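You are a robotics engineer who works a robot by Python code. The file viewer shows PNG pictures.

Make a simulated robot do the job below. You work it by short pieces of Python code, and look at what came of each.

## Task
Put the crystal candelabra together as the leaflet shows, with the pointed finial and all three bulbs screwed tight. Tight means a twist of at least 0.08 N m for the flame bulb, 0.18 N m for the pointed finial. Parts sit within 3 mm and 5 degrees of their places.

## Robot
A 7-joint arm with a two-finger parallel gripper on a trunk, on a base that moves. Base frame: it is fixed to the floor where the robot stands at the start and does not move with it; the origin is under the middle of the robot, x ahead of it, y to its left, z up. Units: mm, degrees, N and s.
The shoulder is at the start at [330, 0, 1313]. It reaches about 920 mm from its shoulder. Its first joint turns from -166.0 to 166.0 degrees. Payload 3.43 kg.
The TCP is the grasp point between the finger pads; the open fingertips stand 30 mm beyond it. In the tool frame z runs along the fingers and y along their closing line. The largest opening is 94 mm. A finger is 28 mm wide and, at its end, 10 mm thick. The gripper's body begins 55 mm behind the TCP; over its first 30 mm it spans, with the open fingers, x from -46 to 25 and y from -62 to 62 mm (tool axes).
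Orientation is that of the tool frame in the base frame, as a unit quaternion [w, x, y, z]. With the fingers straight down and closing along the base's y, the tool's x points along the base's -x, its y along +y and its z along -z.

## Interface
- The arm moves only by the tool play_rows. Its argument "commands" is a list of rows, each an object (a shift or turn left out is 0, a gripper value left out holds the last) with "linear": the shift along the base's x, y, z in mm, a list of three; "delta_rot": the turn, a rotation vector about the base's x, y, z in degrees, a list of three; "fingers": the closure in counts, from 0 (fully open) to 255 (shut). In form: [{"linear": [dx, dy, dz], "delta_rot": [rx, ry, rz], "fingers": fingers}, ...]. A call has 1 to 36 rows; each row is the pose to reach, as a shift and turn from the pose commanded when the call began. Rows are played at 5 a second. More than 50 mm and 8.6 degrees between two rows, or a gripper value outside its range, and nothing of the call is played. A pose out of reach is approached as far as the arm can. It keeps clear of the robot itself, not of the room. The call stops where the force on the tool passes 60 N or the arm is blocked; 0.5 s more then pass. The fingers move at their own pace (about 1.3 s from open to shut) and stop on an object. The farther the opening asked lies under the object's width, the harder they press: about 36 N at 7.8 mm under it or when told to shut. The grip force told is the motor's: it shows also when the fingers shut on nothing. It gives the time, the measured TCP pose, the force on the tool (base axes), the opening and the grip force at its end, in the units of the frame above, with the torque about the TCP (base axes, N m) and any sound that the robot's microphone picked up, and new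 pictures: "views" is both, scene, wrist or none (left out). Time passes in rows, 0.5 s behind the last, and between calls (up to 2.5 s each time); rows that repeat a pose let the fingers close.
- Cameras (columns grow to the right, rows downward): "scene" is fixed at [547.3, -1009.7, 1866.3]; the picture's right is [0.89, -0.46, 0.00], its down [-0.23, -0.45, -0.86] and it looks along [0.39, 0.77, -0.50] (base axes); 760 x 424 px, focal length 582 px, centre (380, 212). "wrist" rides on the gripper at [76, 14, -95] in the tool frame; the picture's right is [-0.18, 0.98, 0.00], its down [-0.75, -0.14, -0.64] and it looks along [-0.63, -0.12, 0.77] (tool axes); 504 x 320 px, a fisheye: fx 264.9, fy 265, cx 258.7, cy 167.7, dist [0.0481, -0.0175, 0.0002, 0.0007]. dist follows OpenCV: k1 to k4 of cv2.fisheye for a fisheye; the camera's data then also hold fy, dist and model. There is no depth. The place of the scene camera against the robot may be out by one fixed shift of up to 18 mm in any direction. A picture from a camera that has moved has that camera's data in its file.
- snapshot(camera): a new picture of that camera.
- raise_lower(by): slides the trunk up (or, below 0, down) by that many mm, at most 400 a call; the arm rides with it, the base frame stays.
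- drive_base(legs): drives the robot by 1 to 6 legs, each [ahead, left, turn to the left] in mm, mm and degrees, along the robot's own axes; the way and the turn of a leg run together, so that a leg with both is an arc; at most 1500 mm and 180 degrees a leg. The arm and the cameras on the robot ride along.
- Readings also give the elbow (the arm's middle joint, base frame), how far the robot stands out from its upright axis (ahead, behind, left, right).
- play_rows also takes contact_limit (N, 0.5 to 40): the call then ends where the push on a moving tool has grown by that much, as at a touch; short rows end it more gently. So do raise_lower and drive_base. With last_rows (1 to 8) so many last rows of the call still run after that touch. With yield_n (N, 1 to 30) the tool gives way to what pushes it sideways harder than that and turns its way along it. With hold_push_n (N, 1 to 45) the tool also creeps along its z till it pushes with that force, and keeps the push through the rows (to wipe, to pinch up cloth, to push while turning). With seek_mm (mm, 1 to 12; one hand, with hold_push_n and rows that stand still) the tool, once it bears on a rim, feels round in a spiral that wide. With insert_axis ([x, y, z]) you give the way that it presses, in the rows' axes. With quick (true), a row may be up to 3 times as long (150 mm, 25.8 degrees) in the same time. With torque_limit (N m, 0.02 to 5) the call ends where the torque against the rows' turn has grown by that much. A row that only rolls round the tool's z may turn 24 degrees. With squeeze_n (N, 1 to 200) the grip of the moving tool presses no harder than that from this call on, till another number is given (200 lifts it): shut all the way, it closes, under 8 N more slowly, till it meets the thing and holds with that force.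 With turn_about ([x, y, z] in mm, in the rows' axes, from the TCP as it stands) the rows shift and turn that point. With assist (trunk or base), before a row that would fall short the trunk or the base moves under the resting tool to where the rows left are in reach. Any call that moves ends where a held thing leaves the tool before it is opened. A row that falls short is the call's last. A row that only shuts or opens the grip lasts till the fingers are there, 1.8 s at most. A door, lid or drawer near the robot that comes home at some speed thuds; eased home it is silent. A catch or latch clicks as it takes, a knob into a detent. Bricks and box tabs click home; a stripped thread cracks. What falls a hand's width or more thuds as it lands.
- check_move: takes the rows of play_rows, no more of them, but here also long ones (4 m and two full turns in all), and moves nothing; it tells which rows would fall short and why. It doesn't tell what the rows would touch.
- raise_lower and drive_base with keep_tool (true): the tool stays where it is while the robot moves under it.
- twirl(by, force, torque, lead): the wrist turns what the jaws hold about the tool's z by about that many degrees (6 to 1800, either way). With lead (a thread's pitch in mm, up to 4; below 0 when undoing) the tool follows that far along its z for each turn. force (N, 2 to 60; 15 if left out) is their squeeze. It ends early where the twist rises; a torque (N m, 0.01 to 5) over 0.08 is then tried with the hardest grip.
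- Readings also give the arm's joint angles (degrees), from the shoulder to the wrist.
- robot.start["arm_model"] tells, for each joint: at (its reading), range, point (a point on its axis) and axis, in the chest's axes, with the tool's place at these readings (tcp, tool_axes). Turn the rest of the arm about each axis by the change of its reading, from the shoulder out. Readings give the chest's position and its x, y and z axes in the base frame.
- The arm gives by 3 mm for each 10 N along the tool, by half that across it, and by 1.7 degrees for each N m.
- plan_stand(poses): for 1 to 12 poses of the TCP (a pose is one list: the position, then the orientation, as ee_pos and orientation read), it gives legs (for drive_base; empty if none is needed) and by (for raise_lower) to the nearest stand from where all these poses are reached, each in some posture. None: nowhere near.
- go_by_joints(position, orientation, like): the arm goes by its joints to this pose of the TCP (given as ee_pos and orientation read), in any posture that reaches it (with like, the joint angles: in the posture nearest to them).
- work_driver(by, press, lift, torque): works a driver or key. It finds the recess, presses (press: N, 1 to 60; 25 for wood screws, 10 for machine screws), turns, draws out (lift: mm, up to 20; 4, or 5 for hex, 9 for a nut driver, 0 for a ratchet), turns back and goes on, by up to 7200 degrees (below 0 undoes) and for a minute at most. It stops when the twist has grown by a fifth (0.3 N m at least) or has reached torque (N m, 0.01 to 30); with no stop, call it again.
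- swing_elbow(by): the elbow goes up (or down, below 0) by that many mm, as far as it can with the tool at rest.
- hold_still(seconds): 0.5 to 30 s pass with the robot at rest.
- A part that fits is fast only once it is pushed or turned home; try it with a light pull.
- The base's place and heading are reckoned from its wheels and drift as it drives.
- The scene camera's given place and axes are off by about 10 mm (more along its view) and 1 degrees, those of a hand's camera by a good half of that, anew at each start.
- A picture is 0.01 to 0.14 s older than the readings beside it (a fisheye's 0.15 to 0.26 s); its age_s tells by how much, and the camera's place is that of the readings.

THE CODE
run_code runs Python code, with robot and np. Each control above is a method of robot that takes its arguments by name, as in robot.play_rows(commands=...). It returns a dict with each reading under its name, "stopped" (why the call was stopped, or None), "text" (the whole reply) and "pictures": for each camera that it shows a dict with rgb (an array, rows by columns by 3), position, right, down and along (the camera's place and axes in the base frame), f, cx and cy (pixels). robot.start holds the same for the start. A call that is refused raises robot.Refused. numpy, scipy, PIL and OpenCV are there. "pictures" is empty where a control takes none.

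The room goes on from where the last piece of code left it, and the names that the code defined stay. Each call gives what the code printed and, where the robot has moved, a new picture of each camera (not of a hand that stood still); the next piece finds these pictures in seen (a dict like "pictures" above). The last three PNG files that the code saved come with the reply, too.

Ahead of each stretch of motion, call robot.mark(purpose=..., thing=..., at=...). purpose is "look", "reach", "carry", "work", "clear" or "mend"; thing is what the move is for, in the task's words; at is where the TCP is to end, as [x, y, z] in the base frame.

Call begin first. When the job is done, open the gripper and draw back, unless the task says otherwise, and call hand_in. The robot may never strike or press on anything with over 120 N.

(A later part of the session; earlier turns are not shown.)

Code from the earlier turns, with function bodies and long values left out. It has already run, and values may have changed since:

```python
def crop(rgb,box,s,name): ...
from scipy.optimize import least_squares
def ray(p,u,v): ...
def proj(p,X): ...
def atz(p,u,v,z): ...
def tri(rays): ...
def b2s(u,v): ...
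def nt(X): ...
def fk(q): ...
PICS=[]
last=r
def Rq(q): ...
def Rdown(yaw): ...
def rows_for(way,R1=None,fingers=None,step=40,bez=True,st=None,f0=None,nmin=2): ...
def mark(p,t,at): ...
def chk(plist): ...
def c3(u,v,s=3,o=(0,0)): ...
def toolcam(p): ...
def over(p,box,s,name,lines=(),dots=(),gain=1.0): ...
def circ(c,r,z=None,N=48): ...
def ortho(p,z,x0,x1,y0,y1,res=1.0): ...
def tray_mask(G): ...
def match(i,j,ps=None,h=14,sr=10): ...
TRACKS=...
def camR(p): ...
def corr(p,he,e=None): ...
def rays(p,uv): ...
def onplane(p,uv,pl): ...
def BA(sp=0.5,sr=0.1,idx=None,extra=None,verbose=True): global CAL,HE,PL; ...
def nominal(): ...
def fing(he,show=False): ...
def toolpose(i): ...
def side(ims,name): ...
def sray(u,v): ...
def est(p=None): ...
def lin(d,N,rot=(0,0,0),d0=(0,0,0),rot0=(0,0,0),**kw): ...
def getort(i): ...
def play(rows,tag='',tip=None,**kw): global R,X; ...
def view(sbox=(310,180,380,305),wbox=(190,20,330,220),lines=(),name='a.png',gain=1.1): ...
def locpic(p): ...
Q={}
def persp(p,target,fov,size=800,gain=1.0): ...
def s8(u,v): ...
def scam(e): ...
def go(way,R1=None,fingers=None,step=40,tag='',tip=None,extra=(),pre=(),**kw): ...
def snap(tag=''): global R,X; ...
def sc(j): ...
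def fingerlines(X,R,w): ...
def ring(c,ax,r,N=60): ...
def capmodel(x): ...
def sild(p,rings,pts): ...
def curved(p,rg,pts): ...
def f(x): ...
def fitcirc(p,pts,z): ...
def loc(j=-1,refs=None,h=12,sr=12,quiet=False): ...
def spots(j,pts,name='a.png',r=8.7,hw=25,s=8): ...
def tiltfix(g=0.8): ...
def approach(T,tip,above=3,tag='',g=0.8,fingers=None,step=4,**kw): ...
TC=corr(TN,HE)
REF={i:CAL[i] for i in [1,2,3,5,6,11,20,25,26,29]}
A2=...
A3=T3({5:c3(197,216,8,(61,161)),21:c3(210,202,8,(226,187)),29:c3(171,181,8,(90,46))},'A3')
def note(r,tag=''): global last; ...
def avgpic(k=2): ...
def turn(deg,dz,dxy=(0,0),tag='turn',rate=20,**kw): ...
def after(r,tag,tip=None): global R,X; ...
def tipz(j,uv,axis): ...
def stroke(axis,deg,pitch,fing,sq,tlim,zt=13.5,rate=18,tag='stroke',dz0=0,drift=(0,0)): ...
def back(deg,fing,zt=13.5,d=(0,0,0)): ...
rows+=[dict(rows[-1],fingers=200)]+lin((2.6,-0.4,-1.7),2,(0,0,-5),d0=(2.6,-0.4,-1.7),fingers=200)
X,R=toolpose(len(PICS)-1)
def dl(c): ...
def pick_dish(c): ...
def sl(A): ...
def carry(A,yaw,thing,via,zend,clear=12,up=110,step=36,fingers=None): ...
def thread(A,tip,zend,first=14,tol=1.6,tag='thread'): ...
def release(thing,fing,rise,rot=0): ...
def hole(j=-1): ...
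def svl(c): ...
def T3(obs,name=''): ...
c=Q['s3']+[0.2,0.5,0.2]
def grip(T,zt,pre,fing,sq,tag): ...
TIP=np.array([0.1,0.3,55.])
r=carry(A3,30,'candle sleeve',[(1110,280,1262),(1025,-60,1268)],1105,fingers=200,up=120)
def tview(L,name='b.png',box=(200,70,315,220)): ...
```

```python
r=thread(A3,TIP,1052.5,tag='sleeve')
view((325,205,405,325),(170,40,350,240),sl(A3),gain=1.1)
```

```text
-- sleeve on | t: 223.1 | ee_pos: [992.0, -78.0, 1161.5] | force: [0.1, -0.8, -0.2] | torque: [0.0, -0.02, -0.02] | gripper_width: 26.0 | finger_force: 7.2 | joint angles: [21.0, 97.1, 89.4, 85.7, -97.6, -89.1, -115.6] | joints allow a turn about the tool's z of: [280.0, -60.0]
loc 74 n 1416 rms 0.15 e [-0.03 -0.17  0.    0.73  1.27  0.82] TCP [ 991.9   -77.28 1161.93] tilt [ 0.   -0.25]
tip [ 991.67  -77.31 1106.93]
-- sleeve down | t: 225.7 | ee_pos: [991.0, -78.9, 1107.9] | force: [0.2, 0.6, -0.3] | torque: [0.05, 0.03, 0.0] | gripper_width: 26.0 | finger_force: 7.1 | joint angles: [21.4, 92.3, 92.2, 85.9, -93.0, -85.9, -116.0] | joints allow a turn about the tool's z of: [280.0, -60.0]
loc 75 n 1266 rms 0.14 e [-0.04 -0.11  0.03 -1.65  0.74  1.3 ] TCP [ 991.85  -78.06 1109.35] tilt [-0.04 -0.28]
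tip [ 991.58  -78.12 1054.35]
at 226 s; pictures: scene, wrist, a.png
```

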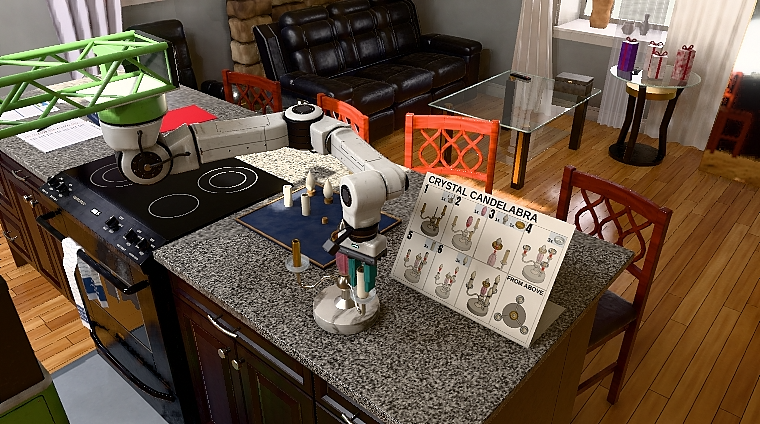

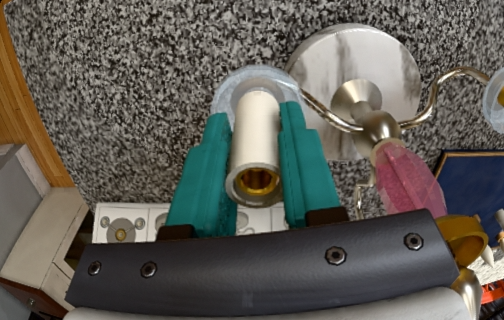

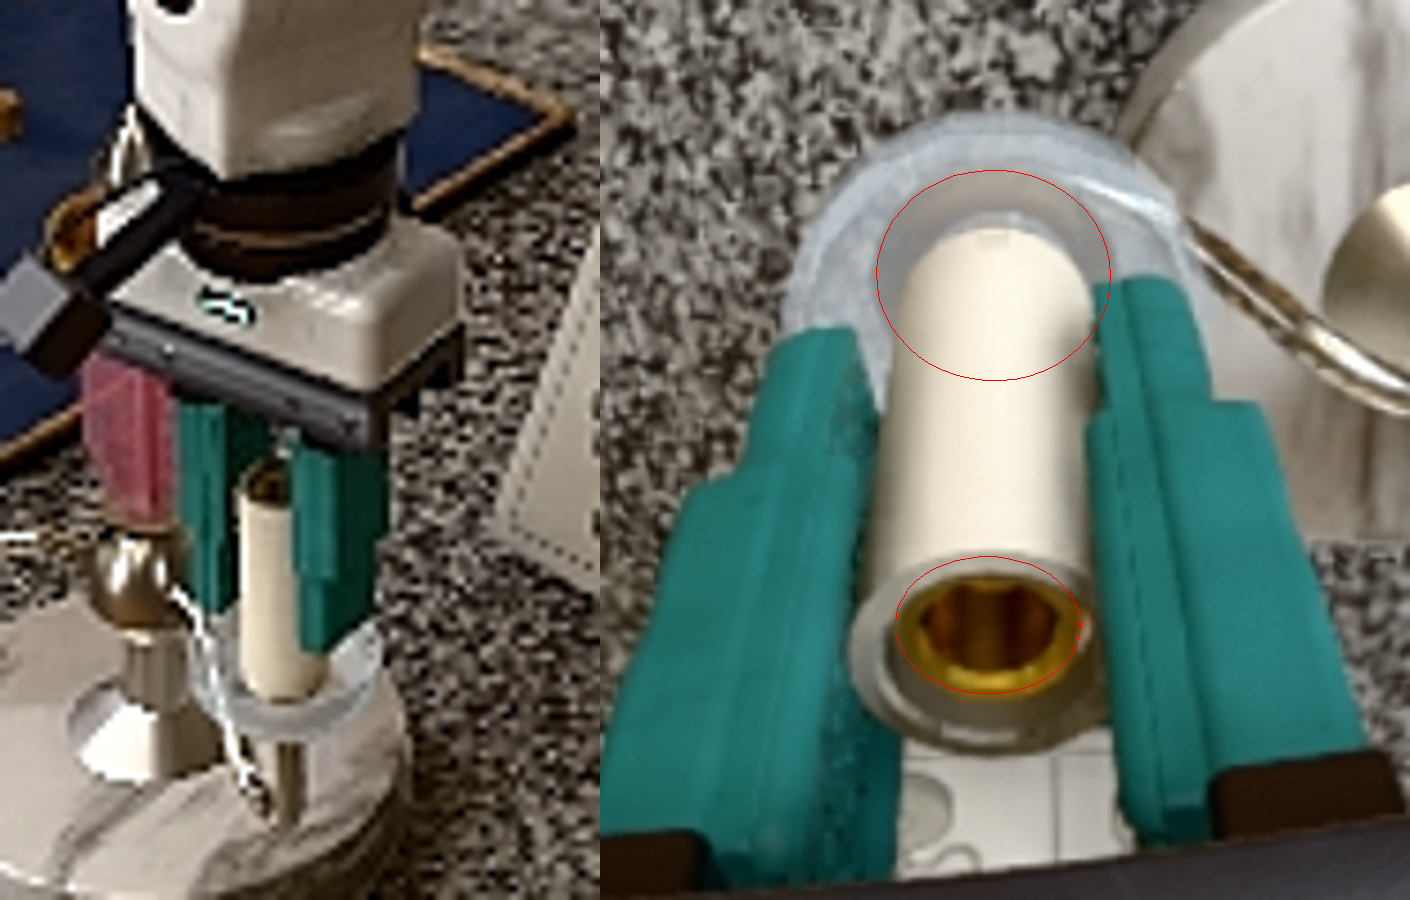

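```python
r=play(lin((0,0,-3.2),2),'sleeve seat',tip=TIP)
r=release('candle sleeve',130,65)
view((325,205,405,325),(170,20,350,200),sl(A3),name='b.png')
c=Q['s2']=T3({**TRACKS['s2'],70:(356.5,103.5)},'s2')
mark('reach','candle sleeve',c-[0,0,15])
r=go([X+[0,0,75],X+[30,70,80],c+[-10,-170,240],c+[0,0,100],c+[0,0,42]],Rdown(-20),fingers=110,step=42,tag='s2 above')
view((265,130,345,230),(170,30,350,210),svl(c))
```

```text
-- sleeve seat | t: 226.6 | ee_pos: [992.4, -78.4, 1104.9] | force: [-1.3, -2.0, -0.3] | torque: [0.0, -0.06, -0.05] | gripper_width: 26.0 | finger_force: 6.8 | joint angles: [21.3, 92.0, 92.3, 85.9, -92.8, -85.8, -116.0] | joints allow a turn about the tool's z of: [280.0, -60.0]
loc 76 n 1270 rms 0.15 e [ 0.02 -0.18  0.02  1.05 -0.15 -0.54] TCP [ 992.28  -78.22 1105.23] tilt [-0.02 -0.27]
tip [ 992.02  -78.27 1050.23]
-- candle sleeve clear | t: 228.5 | ee_pos: [994.1, -78.1, 1168.2] | force: [-0.1, 1.4, -0.6] | torque: [0.0, 0.02, -0.05] | gripper_width: 46.2 | finger_force: 0.1 | joint angles: [21.1, 96.9, 87.9, 85.2, -97.2, -90.6, -115.4] | joints allow a turn about the tool's z of: [280.0, -60.0]
loc 77 n 1474 rms 0.15 e [-0.09 -0.24 -0.06 -1.62 -0.03 -0.67] TCP [ 993.14  -77.51 1168.67] tilt [ 0.12 -0.28]
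s2 [1082.63  533.32  992.48] [0.34 0.35 0.57]
-- s2 above | t: 234.4 | ee_pos: [1080.6, 531.1, 1036.3] | force: [0.2, -0.7, 0.3] | torque: [0.03, -0.01, -0.06] | gripper_width: 53.3 | finger_force: 0.1 | joint angles: [-52.6, 77.3, 89.3, 86.9, -78.6, -90.1, 6.5] | joints allow a turn about the tool's z of: [160.0, -180.0]
loc 78 n 133 rms 0.09 e [-0.06  0.01 -0.12  0.71 -1.07  1.43] TCP [1080.45  530.8  1036.95] tilt [-0.14  0.51]
target err [-2.18 -2.52  2.47]
at 234 s; pictures: scene, wrist, b.png, a.png
```

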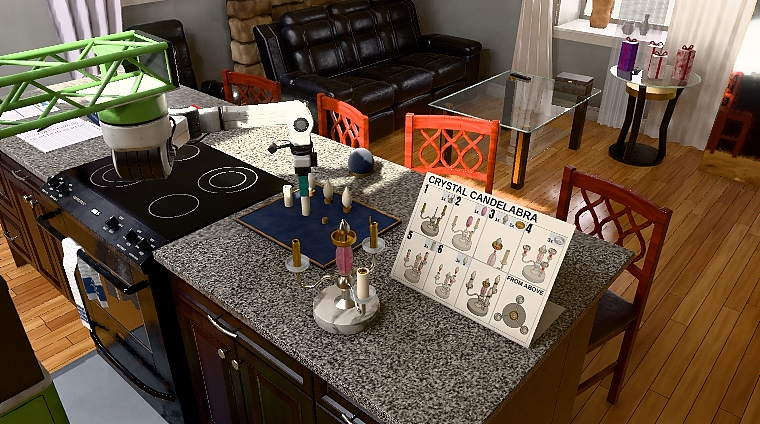

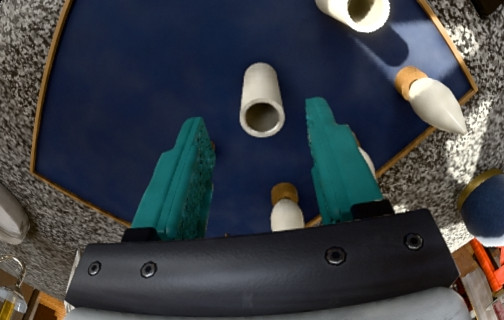

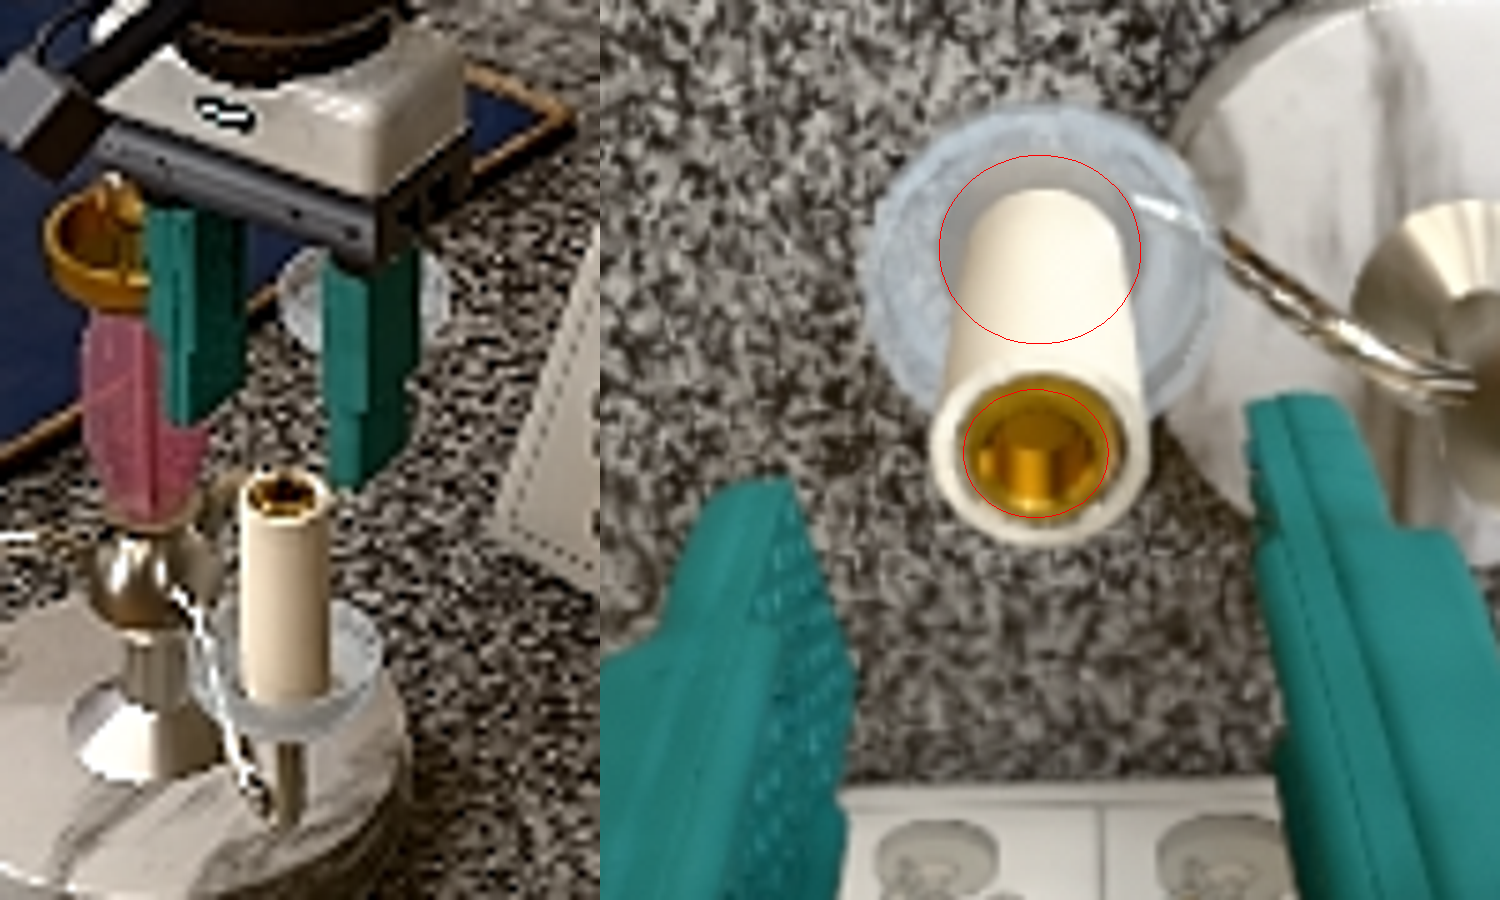

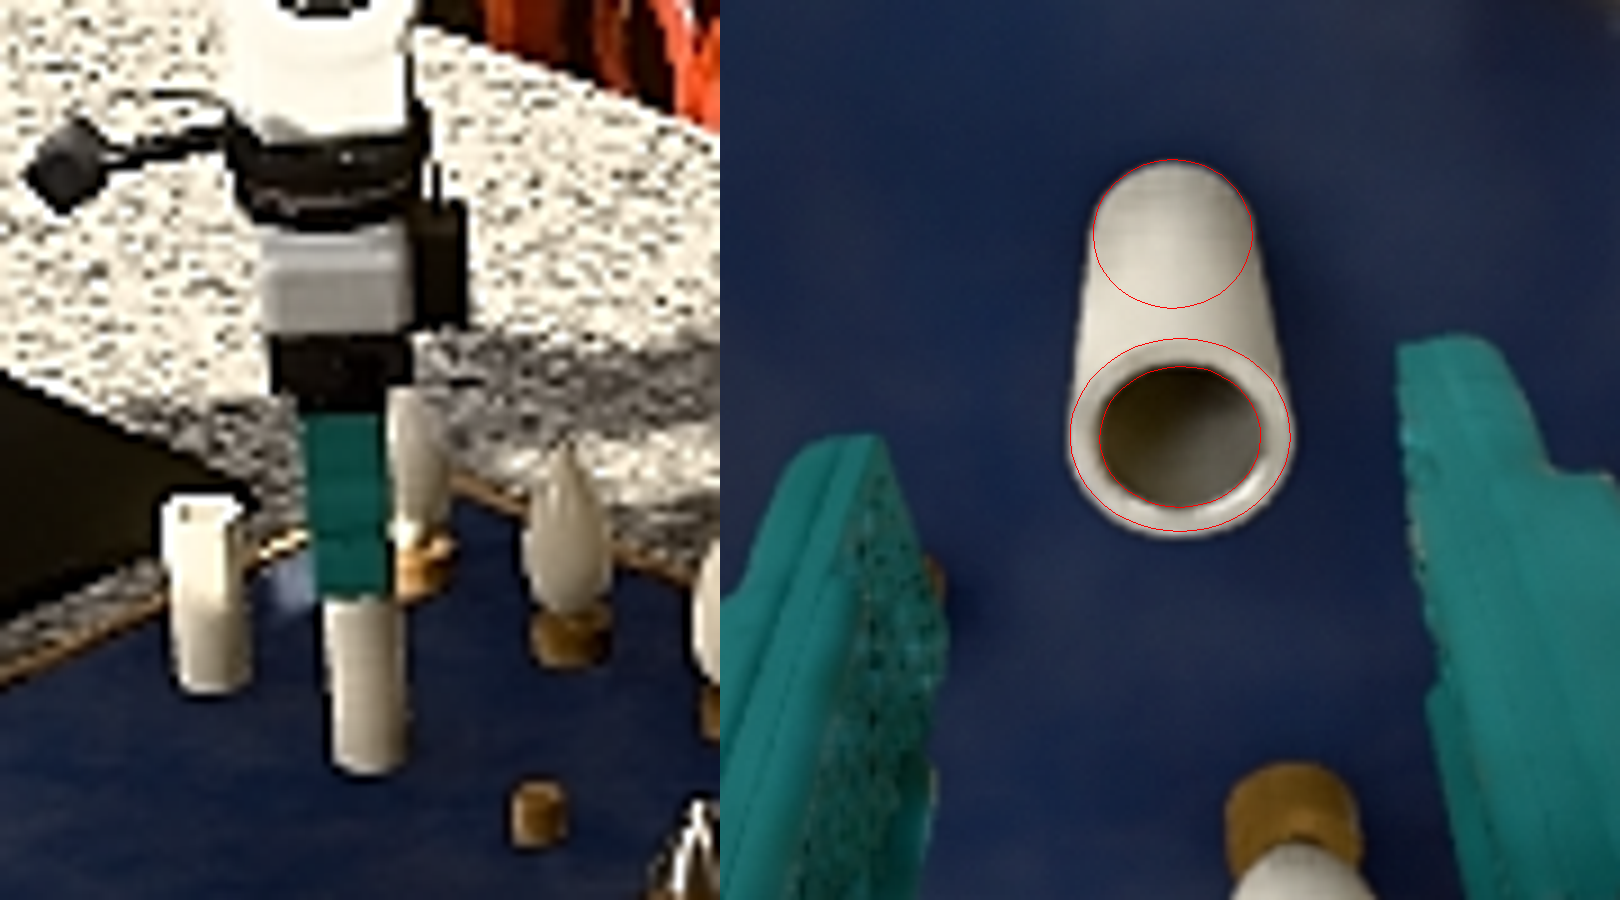

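```python
REF[78]=CAL[78]
r=go([c+[0,0,22],c+[0,0,-8]],Rdown(-20),fingers=125,step=18,tag='s2 around')
if np.linalg.norm(r['force'])<3: r=grip(c-[0,0,35],20,150,200,10,'sleeve')
TIP=np.array([0.1,0.3,55.])
def held(): return [X+R.apply(l) for l in (circ(TIP,13),circ(TIP-[0,0,70],9.7))]
view((265,130,345,230),(170,50,350,230),held())
```

```text
-- s2 around | t: 235.9 | ee_pos: [1083.4, 534.8, 981.9] | force: [0.0, -0.4, -0.8] | torque: [0.0, 0.01, 0.0] | gripper_width: 47.1 | finger_force: 0.0 | joint angles: [-52.3, 72.6, 91.7, 83.5, -74.6, -86.0, 8.7] | joints allow a turn about the tool's z of: [170.0, -190.0]
loc 79 n 0 rms 0.00 e [0. 0. 0. 0. 0. 0.] TCP [1084.55  534.43  983.2 ] tilt [0.38 0.24]
target err [ 1.92  1.11 -1.28]
ERR [-2.05 -1.19 -5.72]
-- sleeve near | t: 236.8 | ee_pos: [1081.4, 533.2, 977.5] | force: [-0.3, -0.1, 0.1] | torque: [0.04, -0.03, 0.0] | gripper_width: 41.0 | finger_force: 0.2 | joint angles: [-52.3, 72.3, 92.0, 83.3, -74.5, -86.2, 8.8] | joints allow a turn about the tool's z of: [170.0, -190.0]
loc 80 n 0 rms 0.00 e [0. 0. 0. 0. 0. 0.] TCP [1081.06  533.32  978.25] tilt [-0.23 -0.01]
tip [1080.97  533.32  958.25]
ERR [ 1.65  0.   -0.77] in tool [-1.56  0.56  0.77]
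-- sleeve grip | t: 238.5 | ee_pos: [1084.0, 533.7, 977.3] | force: [-0.4, 0.5, -0.4] | torque: [0.0, 0.01, 0.0] | gripper_width: 25.7 | finger_force: 9.6 | joint angles: [-52.3, 72.0, 91.8, 83.0, -74.6, -86.0, 9.1] | joints allow a turn about the tool's z of: [170.0, -190.0]
loc 81 n 0 rms 0.00 e [0. 0. 0. 0. 0. 0.] TCP [1082.61  532.94  978.13] tilt [-0.12 -0.51]
tip [1082.57  532.76  958.13]
in tool [ 0.13  0.55 20.65]
at 239 s; pictures: scene, wrist, a.png
```

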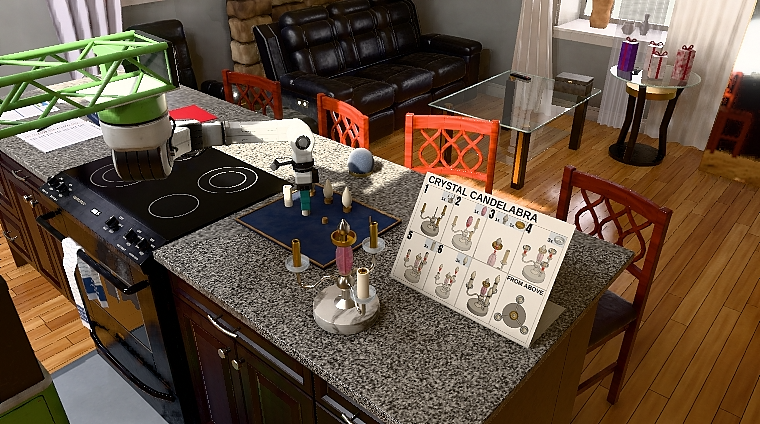

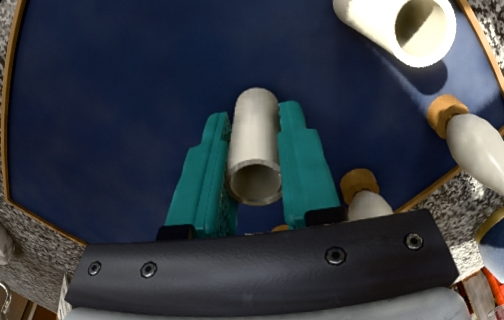

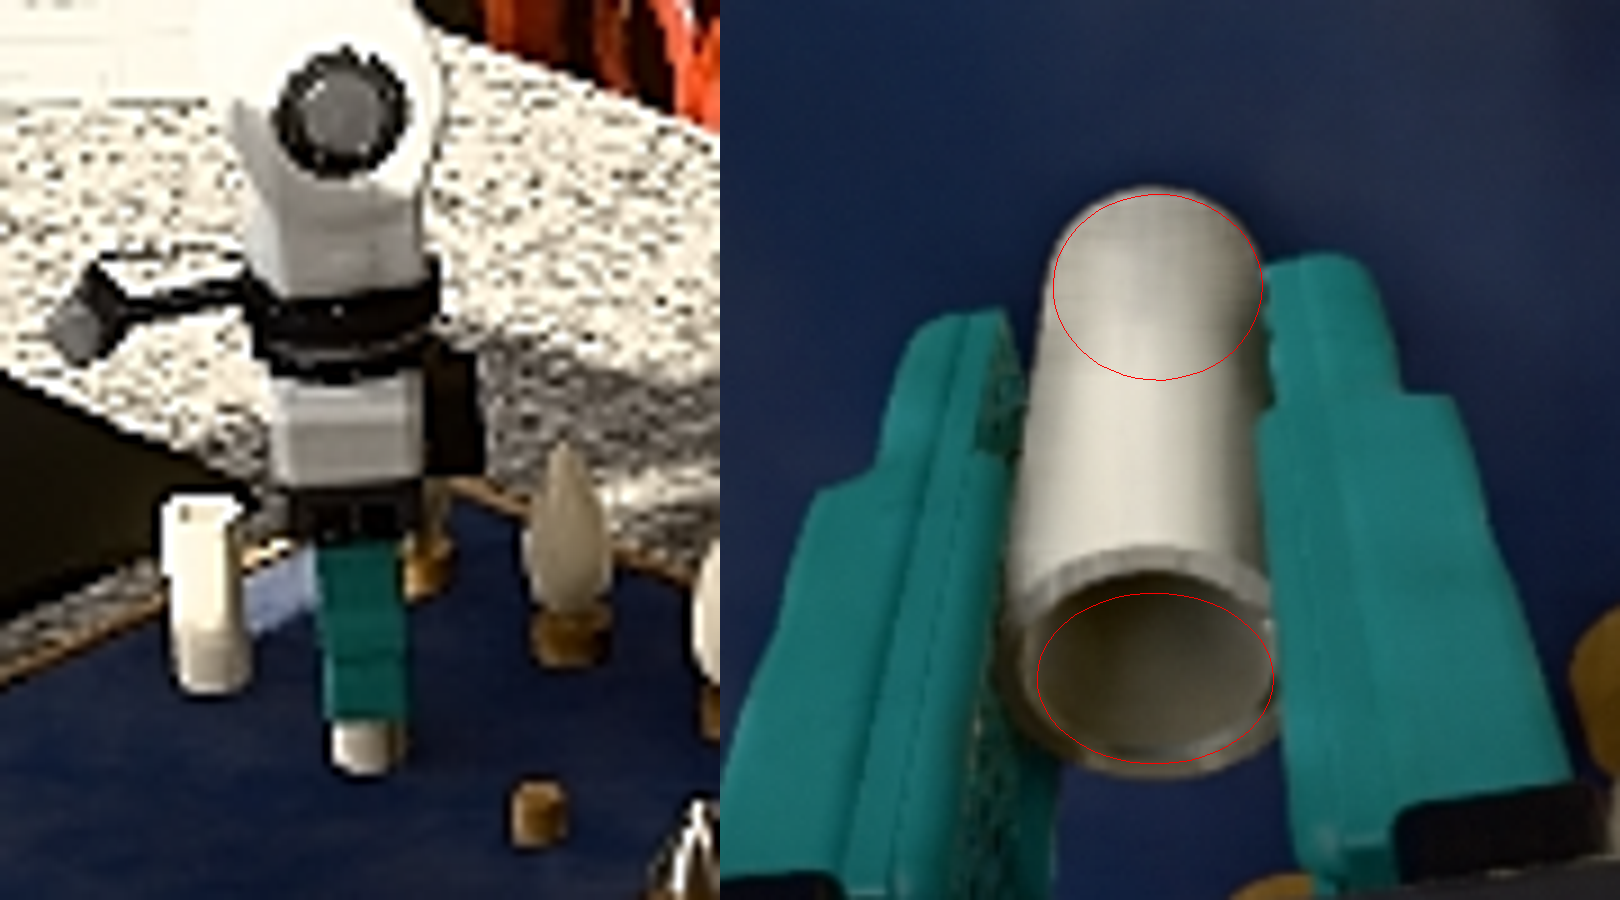

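```python
TIP=np.array([1.3,0.4,56.])
A2=A2+[0.3,-0.2,0]
r=carry(A2,-45,'candle sleeve',[(1095,300,1225)],1106,up=130)
view((335,170,415,290),(170,20,350,220),sl(A2)+held(),gain=1.1)
```

```text
-- candle sleeve above | t: 243.4 | ee_pos: [1104.8, 85.0, 1185.5] | force: [0.3, 0.0, -0.2] | torque: [-0.01, 0.02, -0.03] | gripper_width: 25.7 | finger_force: 9.5 | joint angles: [-0.6, 95.0, 84.0, 85.0, -95.4, -94.8, -19.1] | joints allow a turn about the tool's z of: [190.0, -150.0]
loc 82 n 1466 rms 0.16 e [-0.04  0.15 -0.01 -1.97 -0.85  0.34] TCP [1102.69   85.08 1186.7 ] tilt [0.08 0.02]
tip [1102.13   86.31 1130.7 ]
target err [ 0.94 -1.62 -1.42]
at 243 s; pictures: scene, wrist, a.png
```

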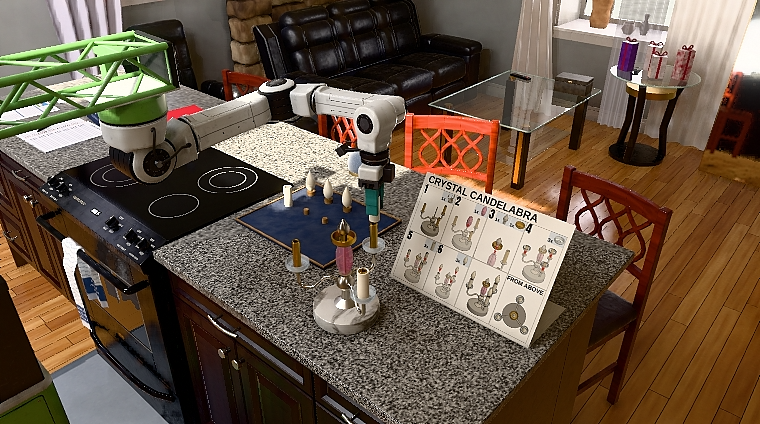

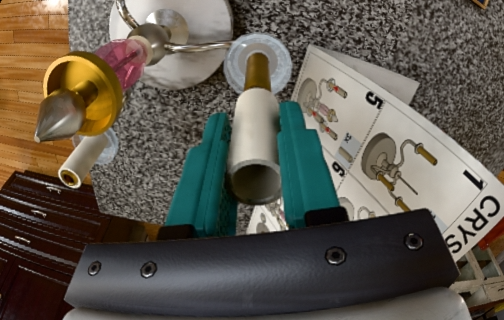

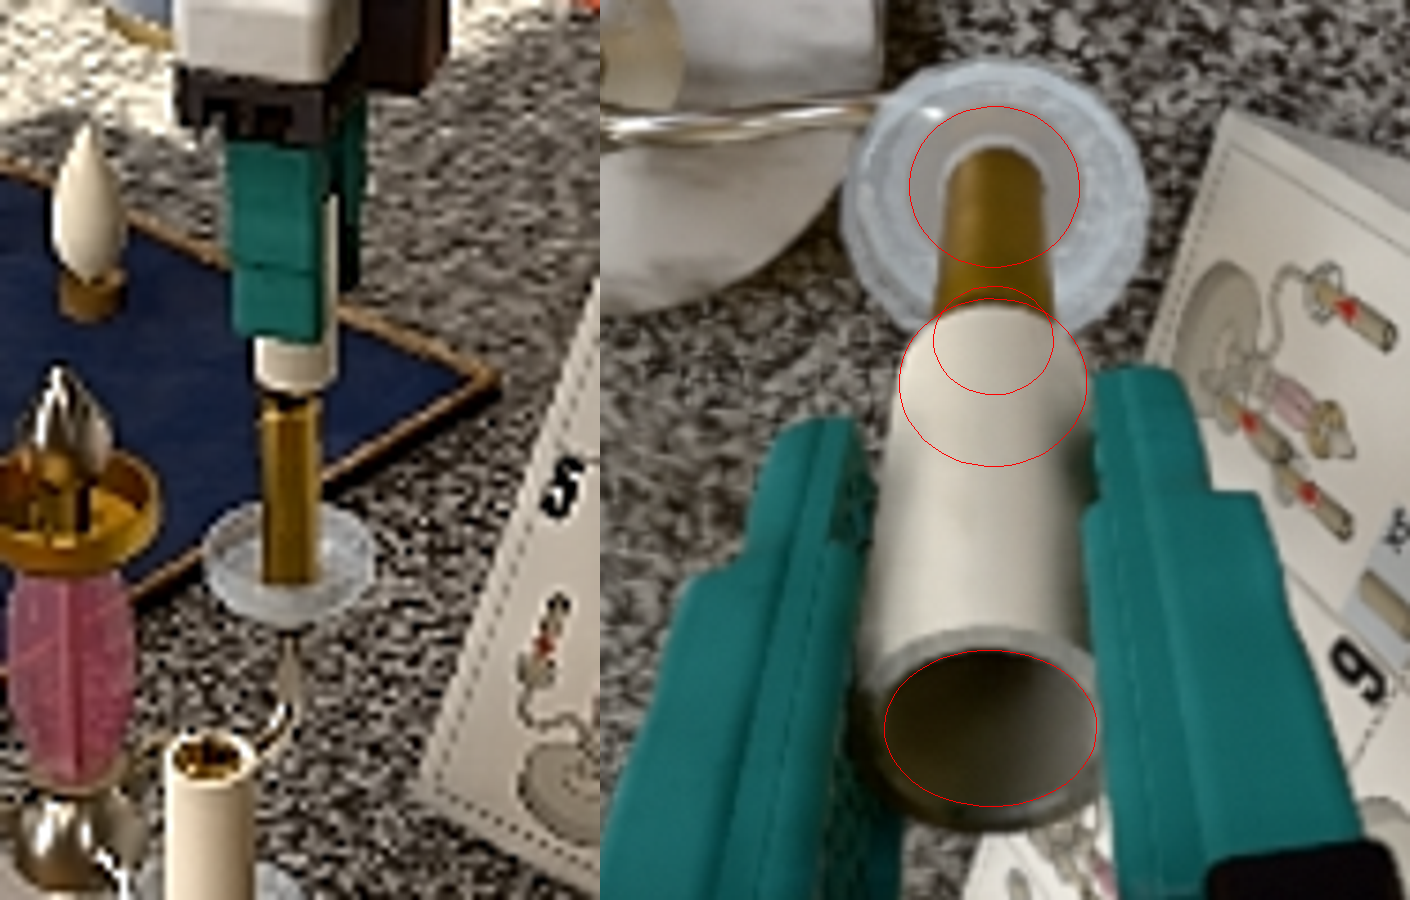

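```python
def finish_sleeve():
    z=(X+R.apply(TIP))[2]
    if z>1052.3 and last['force'][2]<1.5: play(lin((0,0,1051-z),2),'sleeve seat',tip=TIP)
    return release('candle sleeve',130,65)
r=thread(A2,TIP,1050.0,tag='sleeve')
if r and not r['stopped']:
    r=finish_sleeve()
    view((335,170,415,290),(170,20,350,200),sl(A2),name='b.png')
    c=Q['s1']=T3({**TRACKS['s1'],70:(471.5,92.5)},'s1')
    mark('reach','candle sleeve',c-[0,0,15])
    r=go([X+[0,15,20],c+[10,-120,180],c+[0,0,95],c+[0,0,42]],Rdown(10),fingers=110,step=42,tag='s1 above')
    view((250,120,330,220),(170,30,350,210),svl(c))
else: view((335,170,415,290),(170,40,350,240),sl(A2))
```

```text
-- sleeve near | t: 244.7 | ee_pos: [1101.6, 87.9, 1180.1] | force: [0.4, -0.5, -0.7] | torque: [-0.01, -0.02, -0.04] | gripper_width: 25.7 | finger_force: 9.9 | joint angles: [-1.2, 94.4, 84.2, 86.1, -94.9, -94.4, -19.5] | joints allow a turn about the tool's z of: [190.0, -150.0]
loc 83 n 1512 rms 0.15 e [-0.04  0.   -0.   -0.49 -1.85  0.48] TCP [1100.92   87.08 1180.87] tilt [ 0.16 -0.05]
tip [1100.44   88.24 1124.87]
ERR [ 0.66 -0.33 -4.75] in tool [-0.69  0.23  4.75]
-- sleeve on | t: 246.5 | ee_pos: [1102.6, 88.4, 1163.3] | force: [-0.5, -0.6, -0.9] | torque: [-0.03, 0.03, 0.01] | gripper_width: 25.7 | finger_force: 9.3 | joint angles: [-1.2, 92.8, 85.1, 86.6, -93.4, -93.3, -19.7] | joints allow a turn about the tool's z of: [190.0, -150.0]
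loc 84 n 1516 rms 0.16 e [-0.05 -0.02  0.01 -1.01  0.11  2.24] TCP [1101.17   87.6  1163.72] tilt [ 0.14 -0.15]
tip [1100.67   88.66 1107.72]
-- sleeve down | t: 249.4 | ee_pos: [1102.4, 87.4, 1105.0] | force: [0.0, -0.8, 0.2] | torque: [-0.07, -0.02, 0.04] | gripper_width: 25.7 | finger_force: 9.8 | joint angles: [-1.1, 88.4, 89.2, 86.8, -89.4, -89.2, -19.7] | joints allow a turn about the tool's z of: [190.0, -150.0]
loc 85 n 1359 rms 0.15 e [-0.03  0.03 -0.09 -0.76 -0.76 -0.08] TCP [1101.49   87.47 1105.02] tilt [-0.03  0.09]
tip [1100.83   88.77 1049.02]
-- candle sleeve clear | t: 251.5 | ee_pos: [1102.7, 87.5, 1169.5] | force: [-0.3, 0.2, 0.7] | torque: [-0.02, 0.02, 0.0] | gripper_width: 46.1 | finger_force: 0.1 | joint angles: [-1.0, 93.7, 85.0, 86.1, -94.2, -93.7, -19.6] | joints allow a turn about the tool's z of: [190.0, -150.0]
loc 86 n 1438 rms 0.16 e [-0.08 -0.02  0.01 -1.84 -0.11  0.28] TCP [1101.45   86.9  1168.92] tilt [0.22 0.13]
s1 [1050.52  611.66  993.94] [0.45 0.83 1.03]
-- s1 above | t: 255.6 | ee_pos: [1052.2, 612.3, 1037.7] | force: [-0.2, 0.4, -0.9] | torque: [-0.02, 0.02, 0.01] | gripper_width: 53.9 | finger_force: 0.1 | joint angles: [-59.9, 75.9, 87.0, 82.1, -77.5, -91.4, -10.6] | joints allow a turn about the tool's z of: [190.0, -160.0]
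loc 87 n 0 rms 0.00 e [0. 0. 0. 0. 0. 0.] TCP [1052.24  613.52 1037.44] tilt [-0.21 -0.01]
target err [1.72 1.86 1.5 ]
at 256 s; pictures: scene, wrist, b.png, a.png
```

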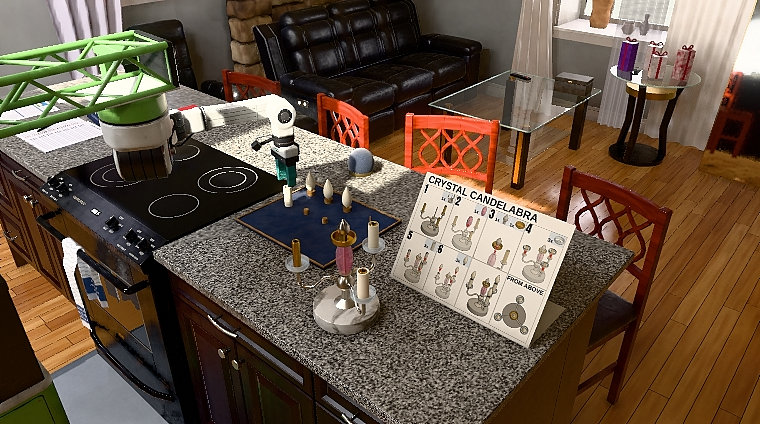

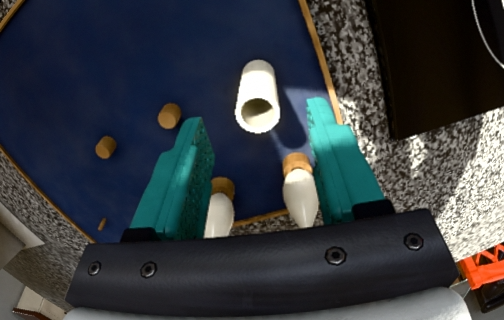

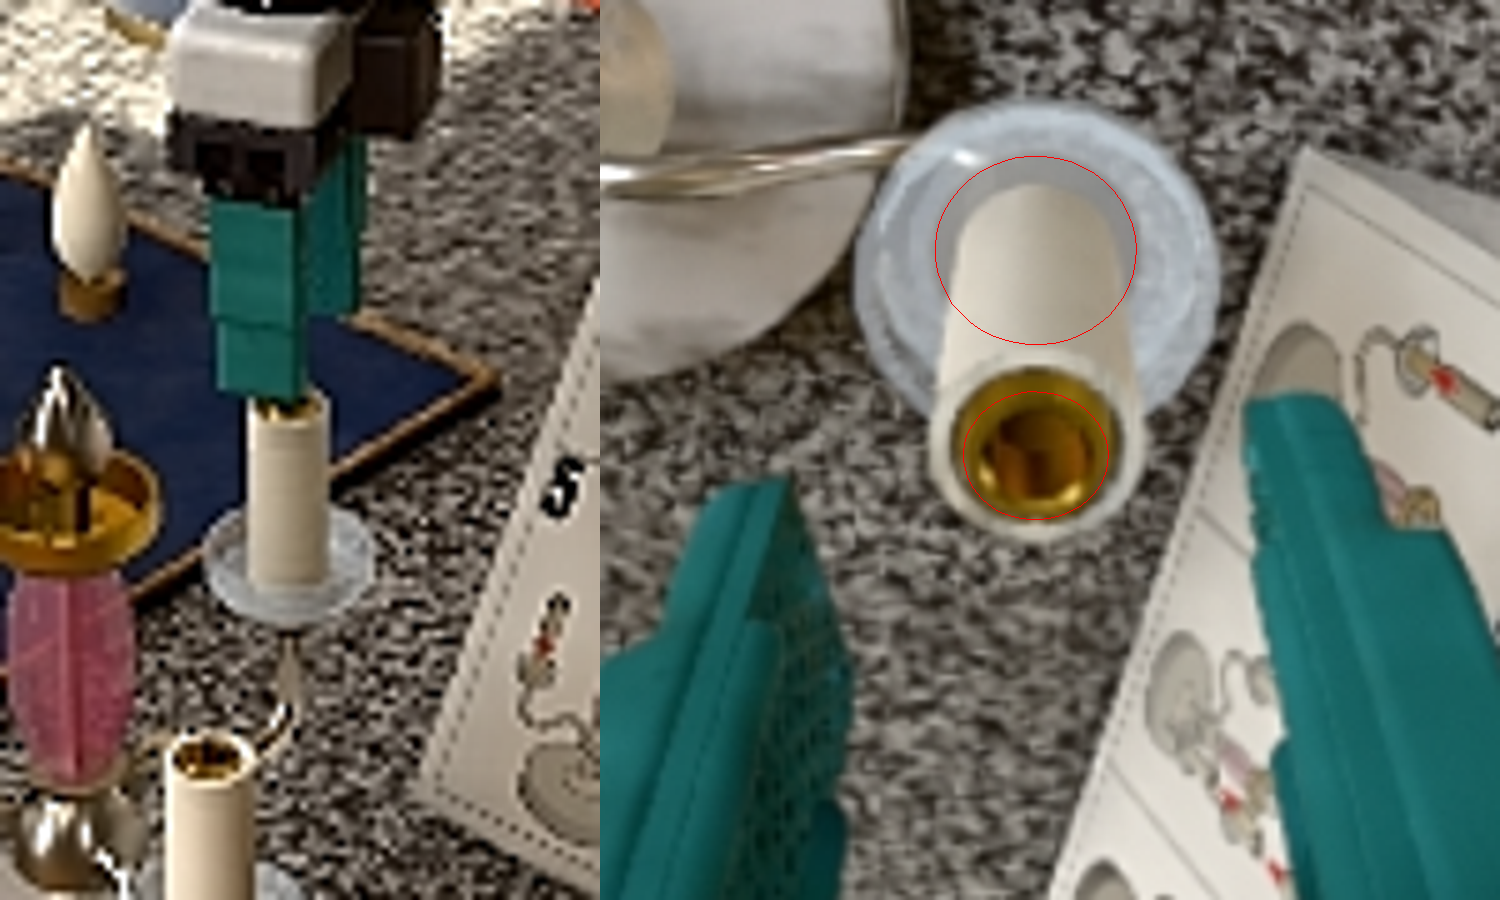

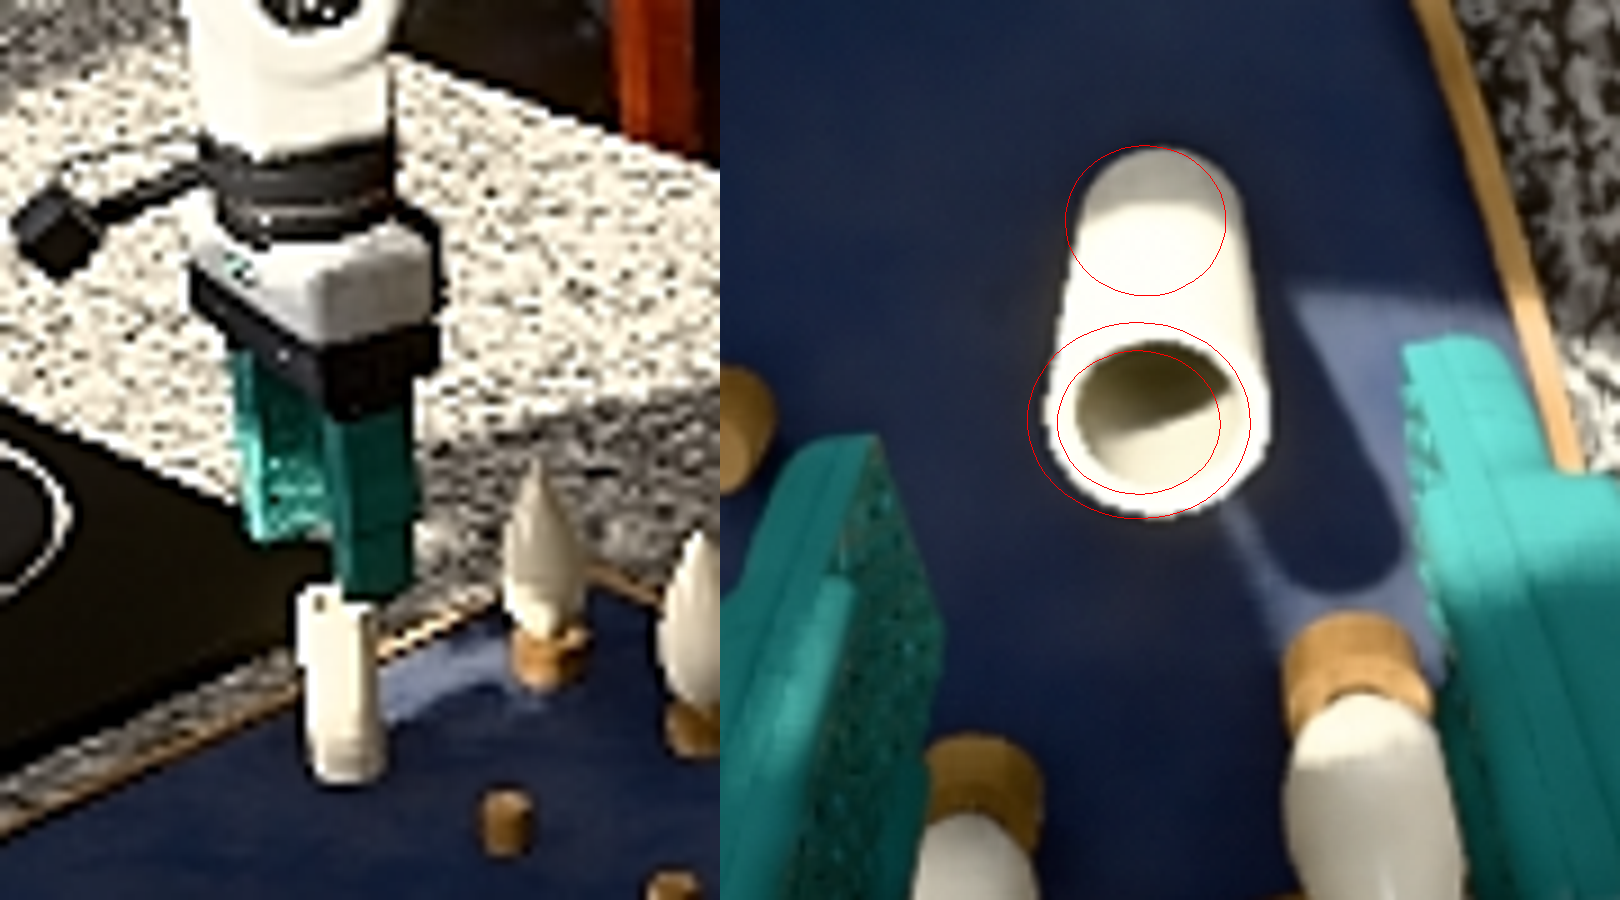

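```python
c=atz(CAL[87],*c3(1158-720,413,5,(170,30)),992.3);print(c,atz(CAL[87],*c3(1163-720,218,5,(170,30)),922.3))
assert np.linalg.norm(c-Q['s1'])<5
r=go([c+[0,0,22],c+[0,0,-9]],Rdown(10),fingers=125,step=18,tag='s1 around')
view((250,120,330,220),(170,50,350,230),svl(c))
```

```text
[1049.86  613.89  992.3 ] [1050.36  614.48  922.3 ]
-- s1 around | t: 256.9 | ee_pos: [1047.8, 613.0, 983.1] | force: [-0.6, -0.3, -0.1] | torque: [0.04, -0.03, -0.02] | gripper_width: 47.7 | finger_force: 0.0 | joint angles: [-60.4, 72.0, 90.6, 80.5, -74.1, -86.9, -9.8] | joints allow a turn about the tool's z of: [180.0, -170.0]
loc 88 n 0 rms 0.00 e [0. 0. 0. 0. 0. 0.] TCP [1048.55  613.7   981.67] tilt [0.04 0.11]
target err [-1.3  -0.19 -1.63]
at 257 s; pictures: scene, wrist, a.png
```

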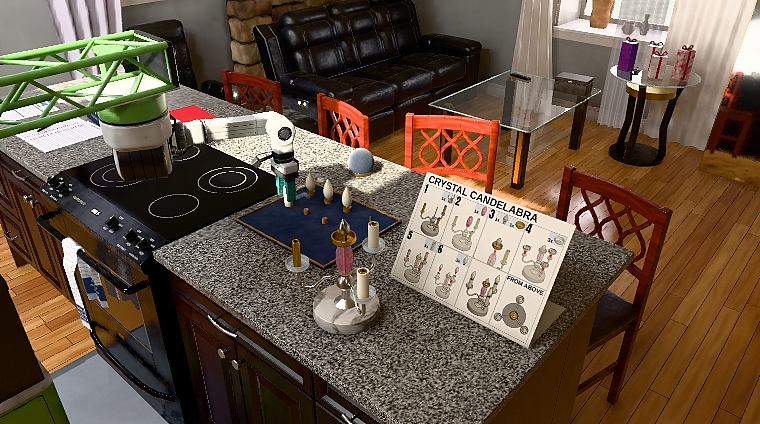

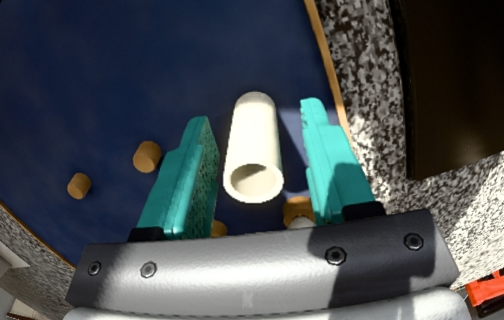

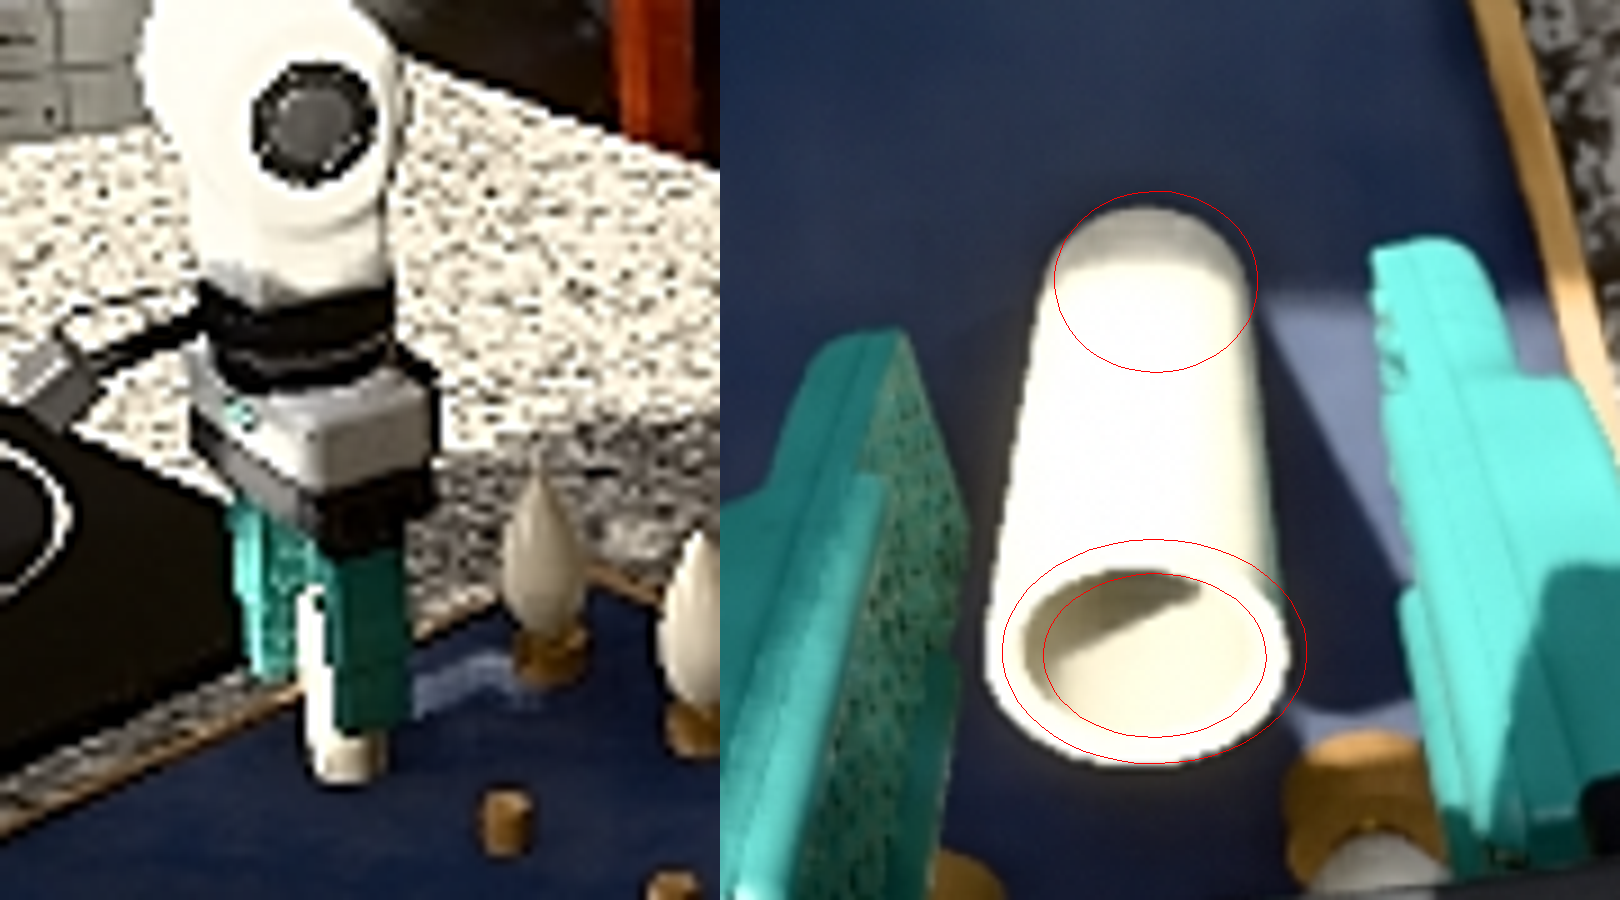

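```python
def sleeve_fit(top,vb):
    f=lambda x:np.r_[proj(TC,x)-top,proj(TC,circ(x+[0,0,70],12.4))[:,1].min()-vb]
    s=least_squares(f,[0,0,-12.]);print('top in tool',s.x);return s.x
t_=sleeve_fit(c3(1137-720,652,5,(170,50)),c3(0,205,5,(170,50))[1])
d=R.apply(t_-[0,0.3,-15]);print(d);assert np.linalg.norm(d)<9
rows=lin(d*[0.8,0.8,1],3,fingers=150);rows+=[dict(rows[-1],fingers=200)]
r=play(rows,'sleeve grip',squeeze_n=10)
TIP=np.array([0.1,0.3,55.])
view((250,120,330,220),(170,50,350,230),held())
```

```text
top in tool [-4.08 -2.18 -6.19]
[ 4.46 -1.71 -8.81]
Traceback (most recent call last):
  File "code83", line 6, in <module>
    d=R.apply(t_-[0,0.3,-15]);print(d);assert np.linalg.norm(d)<9
                                              ^^^^^^^^^^^^^^^^^^^
AssertionError
at 257 s; pictures: none, as the robot has not moved
```

```python
sleeve_fit(c3(1155-720,677,5,(170,50)),c3(0,199,5,(170,50))[1]);sleeve_fit(c3(1152-720,657,5,(170,50)),c3(0,186,5,(170,50))[1])
ims=[]
for j,t in ((72,(0.1,0.3,-15)),(88,(-4.08,-2.18,-6.19)),(88,atz(TC,*c3(1137-720,652,5,(170,50)),-8))):
    t=np.array(t);print(t);ims.append(over(dict(TC,rgb=PICS[j]['rgb']),(215,85,295,215),7,None,[circ(t,13.4),circ(t,9.7),circ(t+[0,0,69],12.8)],gain=0.6))
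side(ims,'a.png')
```

```text
top in tool [ -0.47   0.16 -13.6 ]
top in tool [  0.81   0.15 -12.51]
[  0.1   0.3 -15. ]
[-4.08 -2.18 -6.19]
[-2.46 -1.84 -8.  ]
at 257 s; pictures: a.png
```

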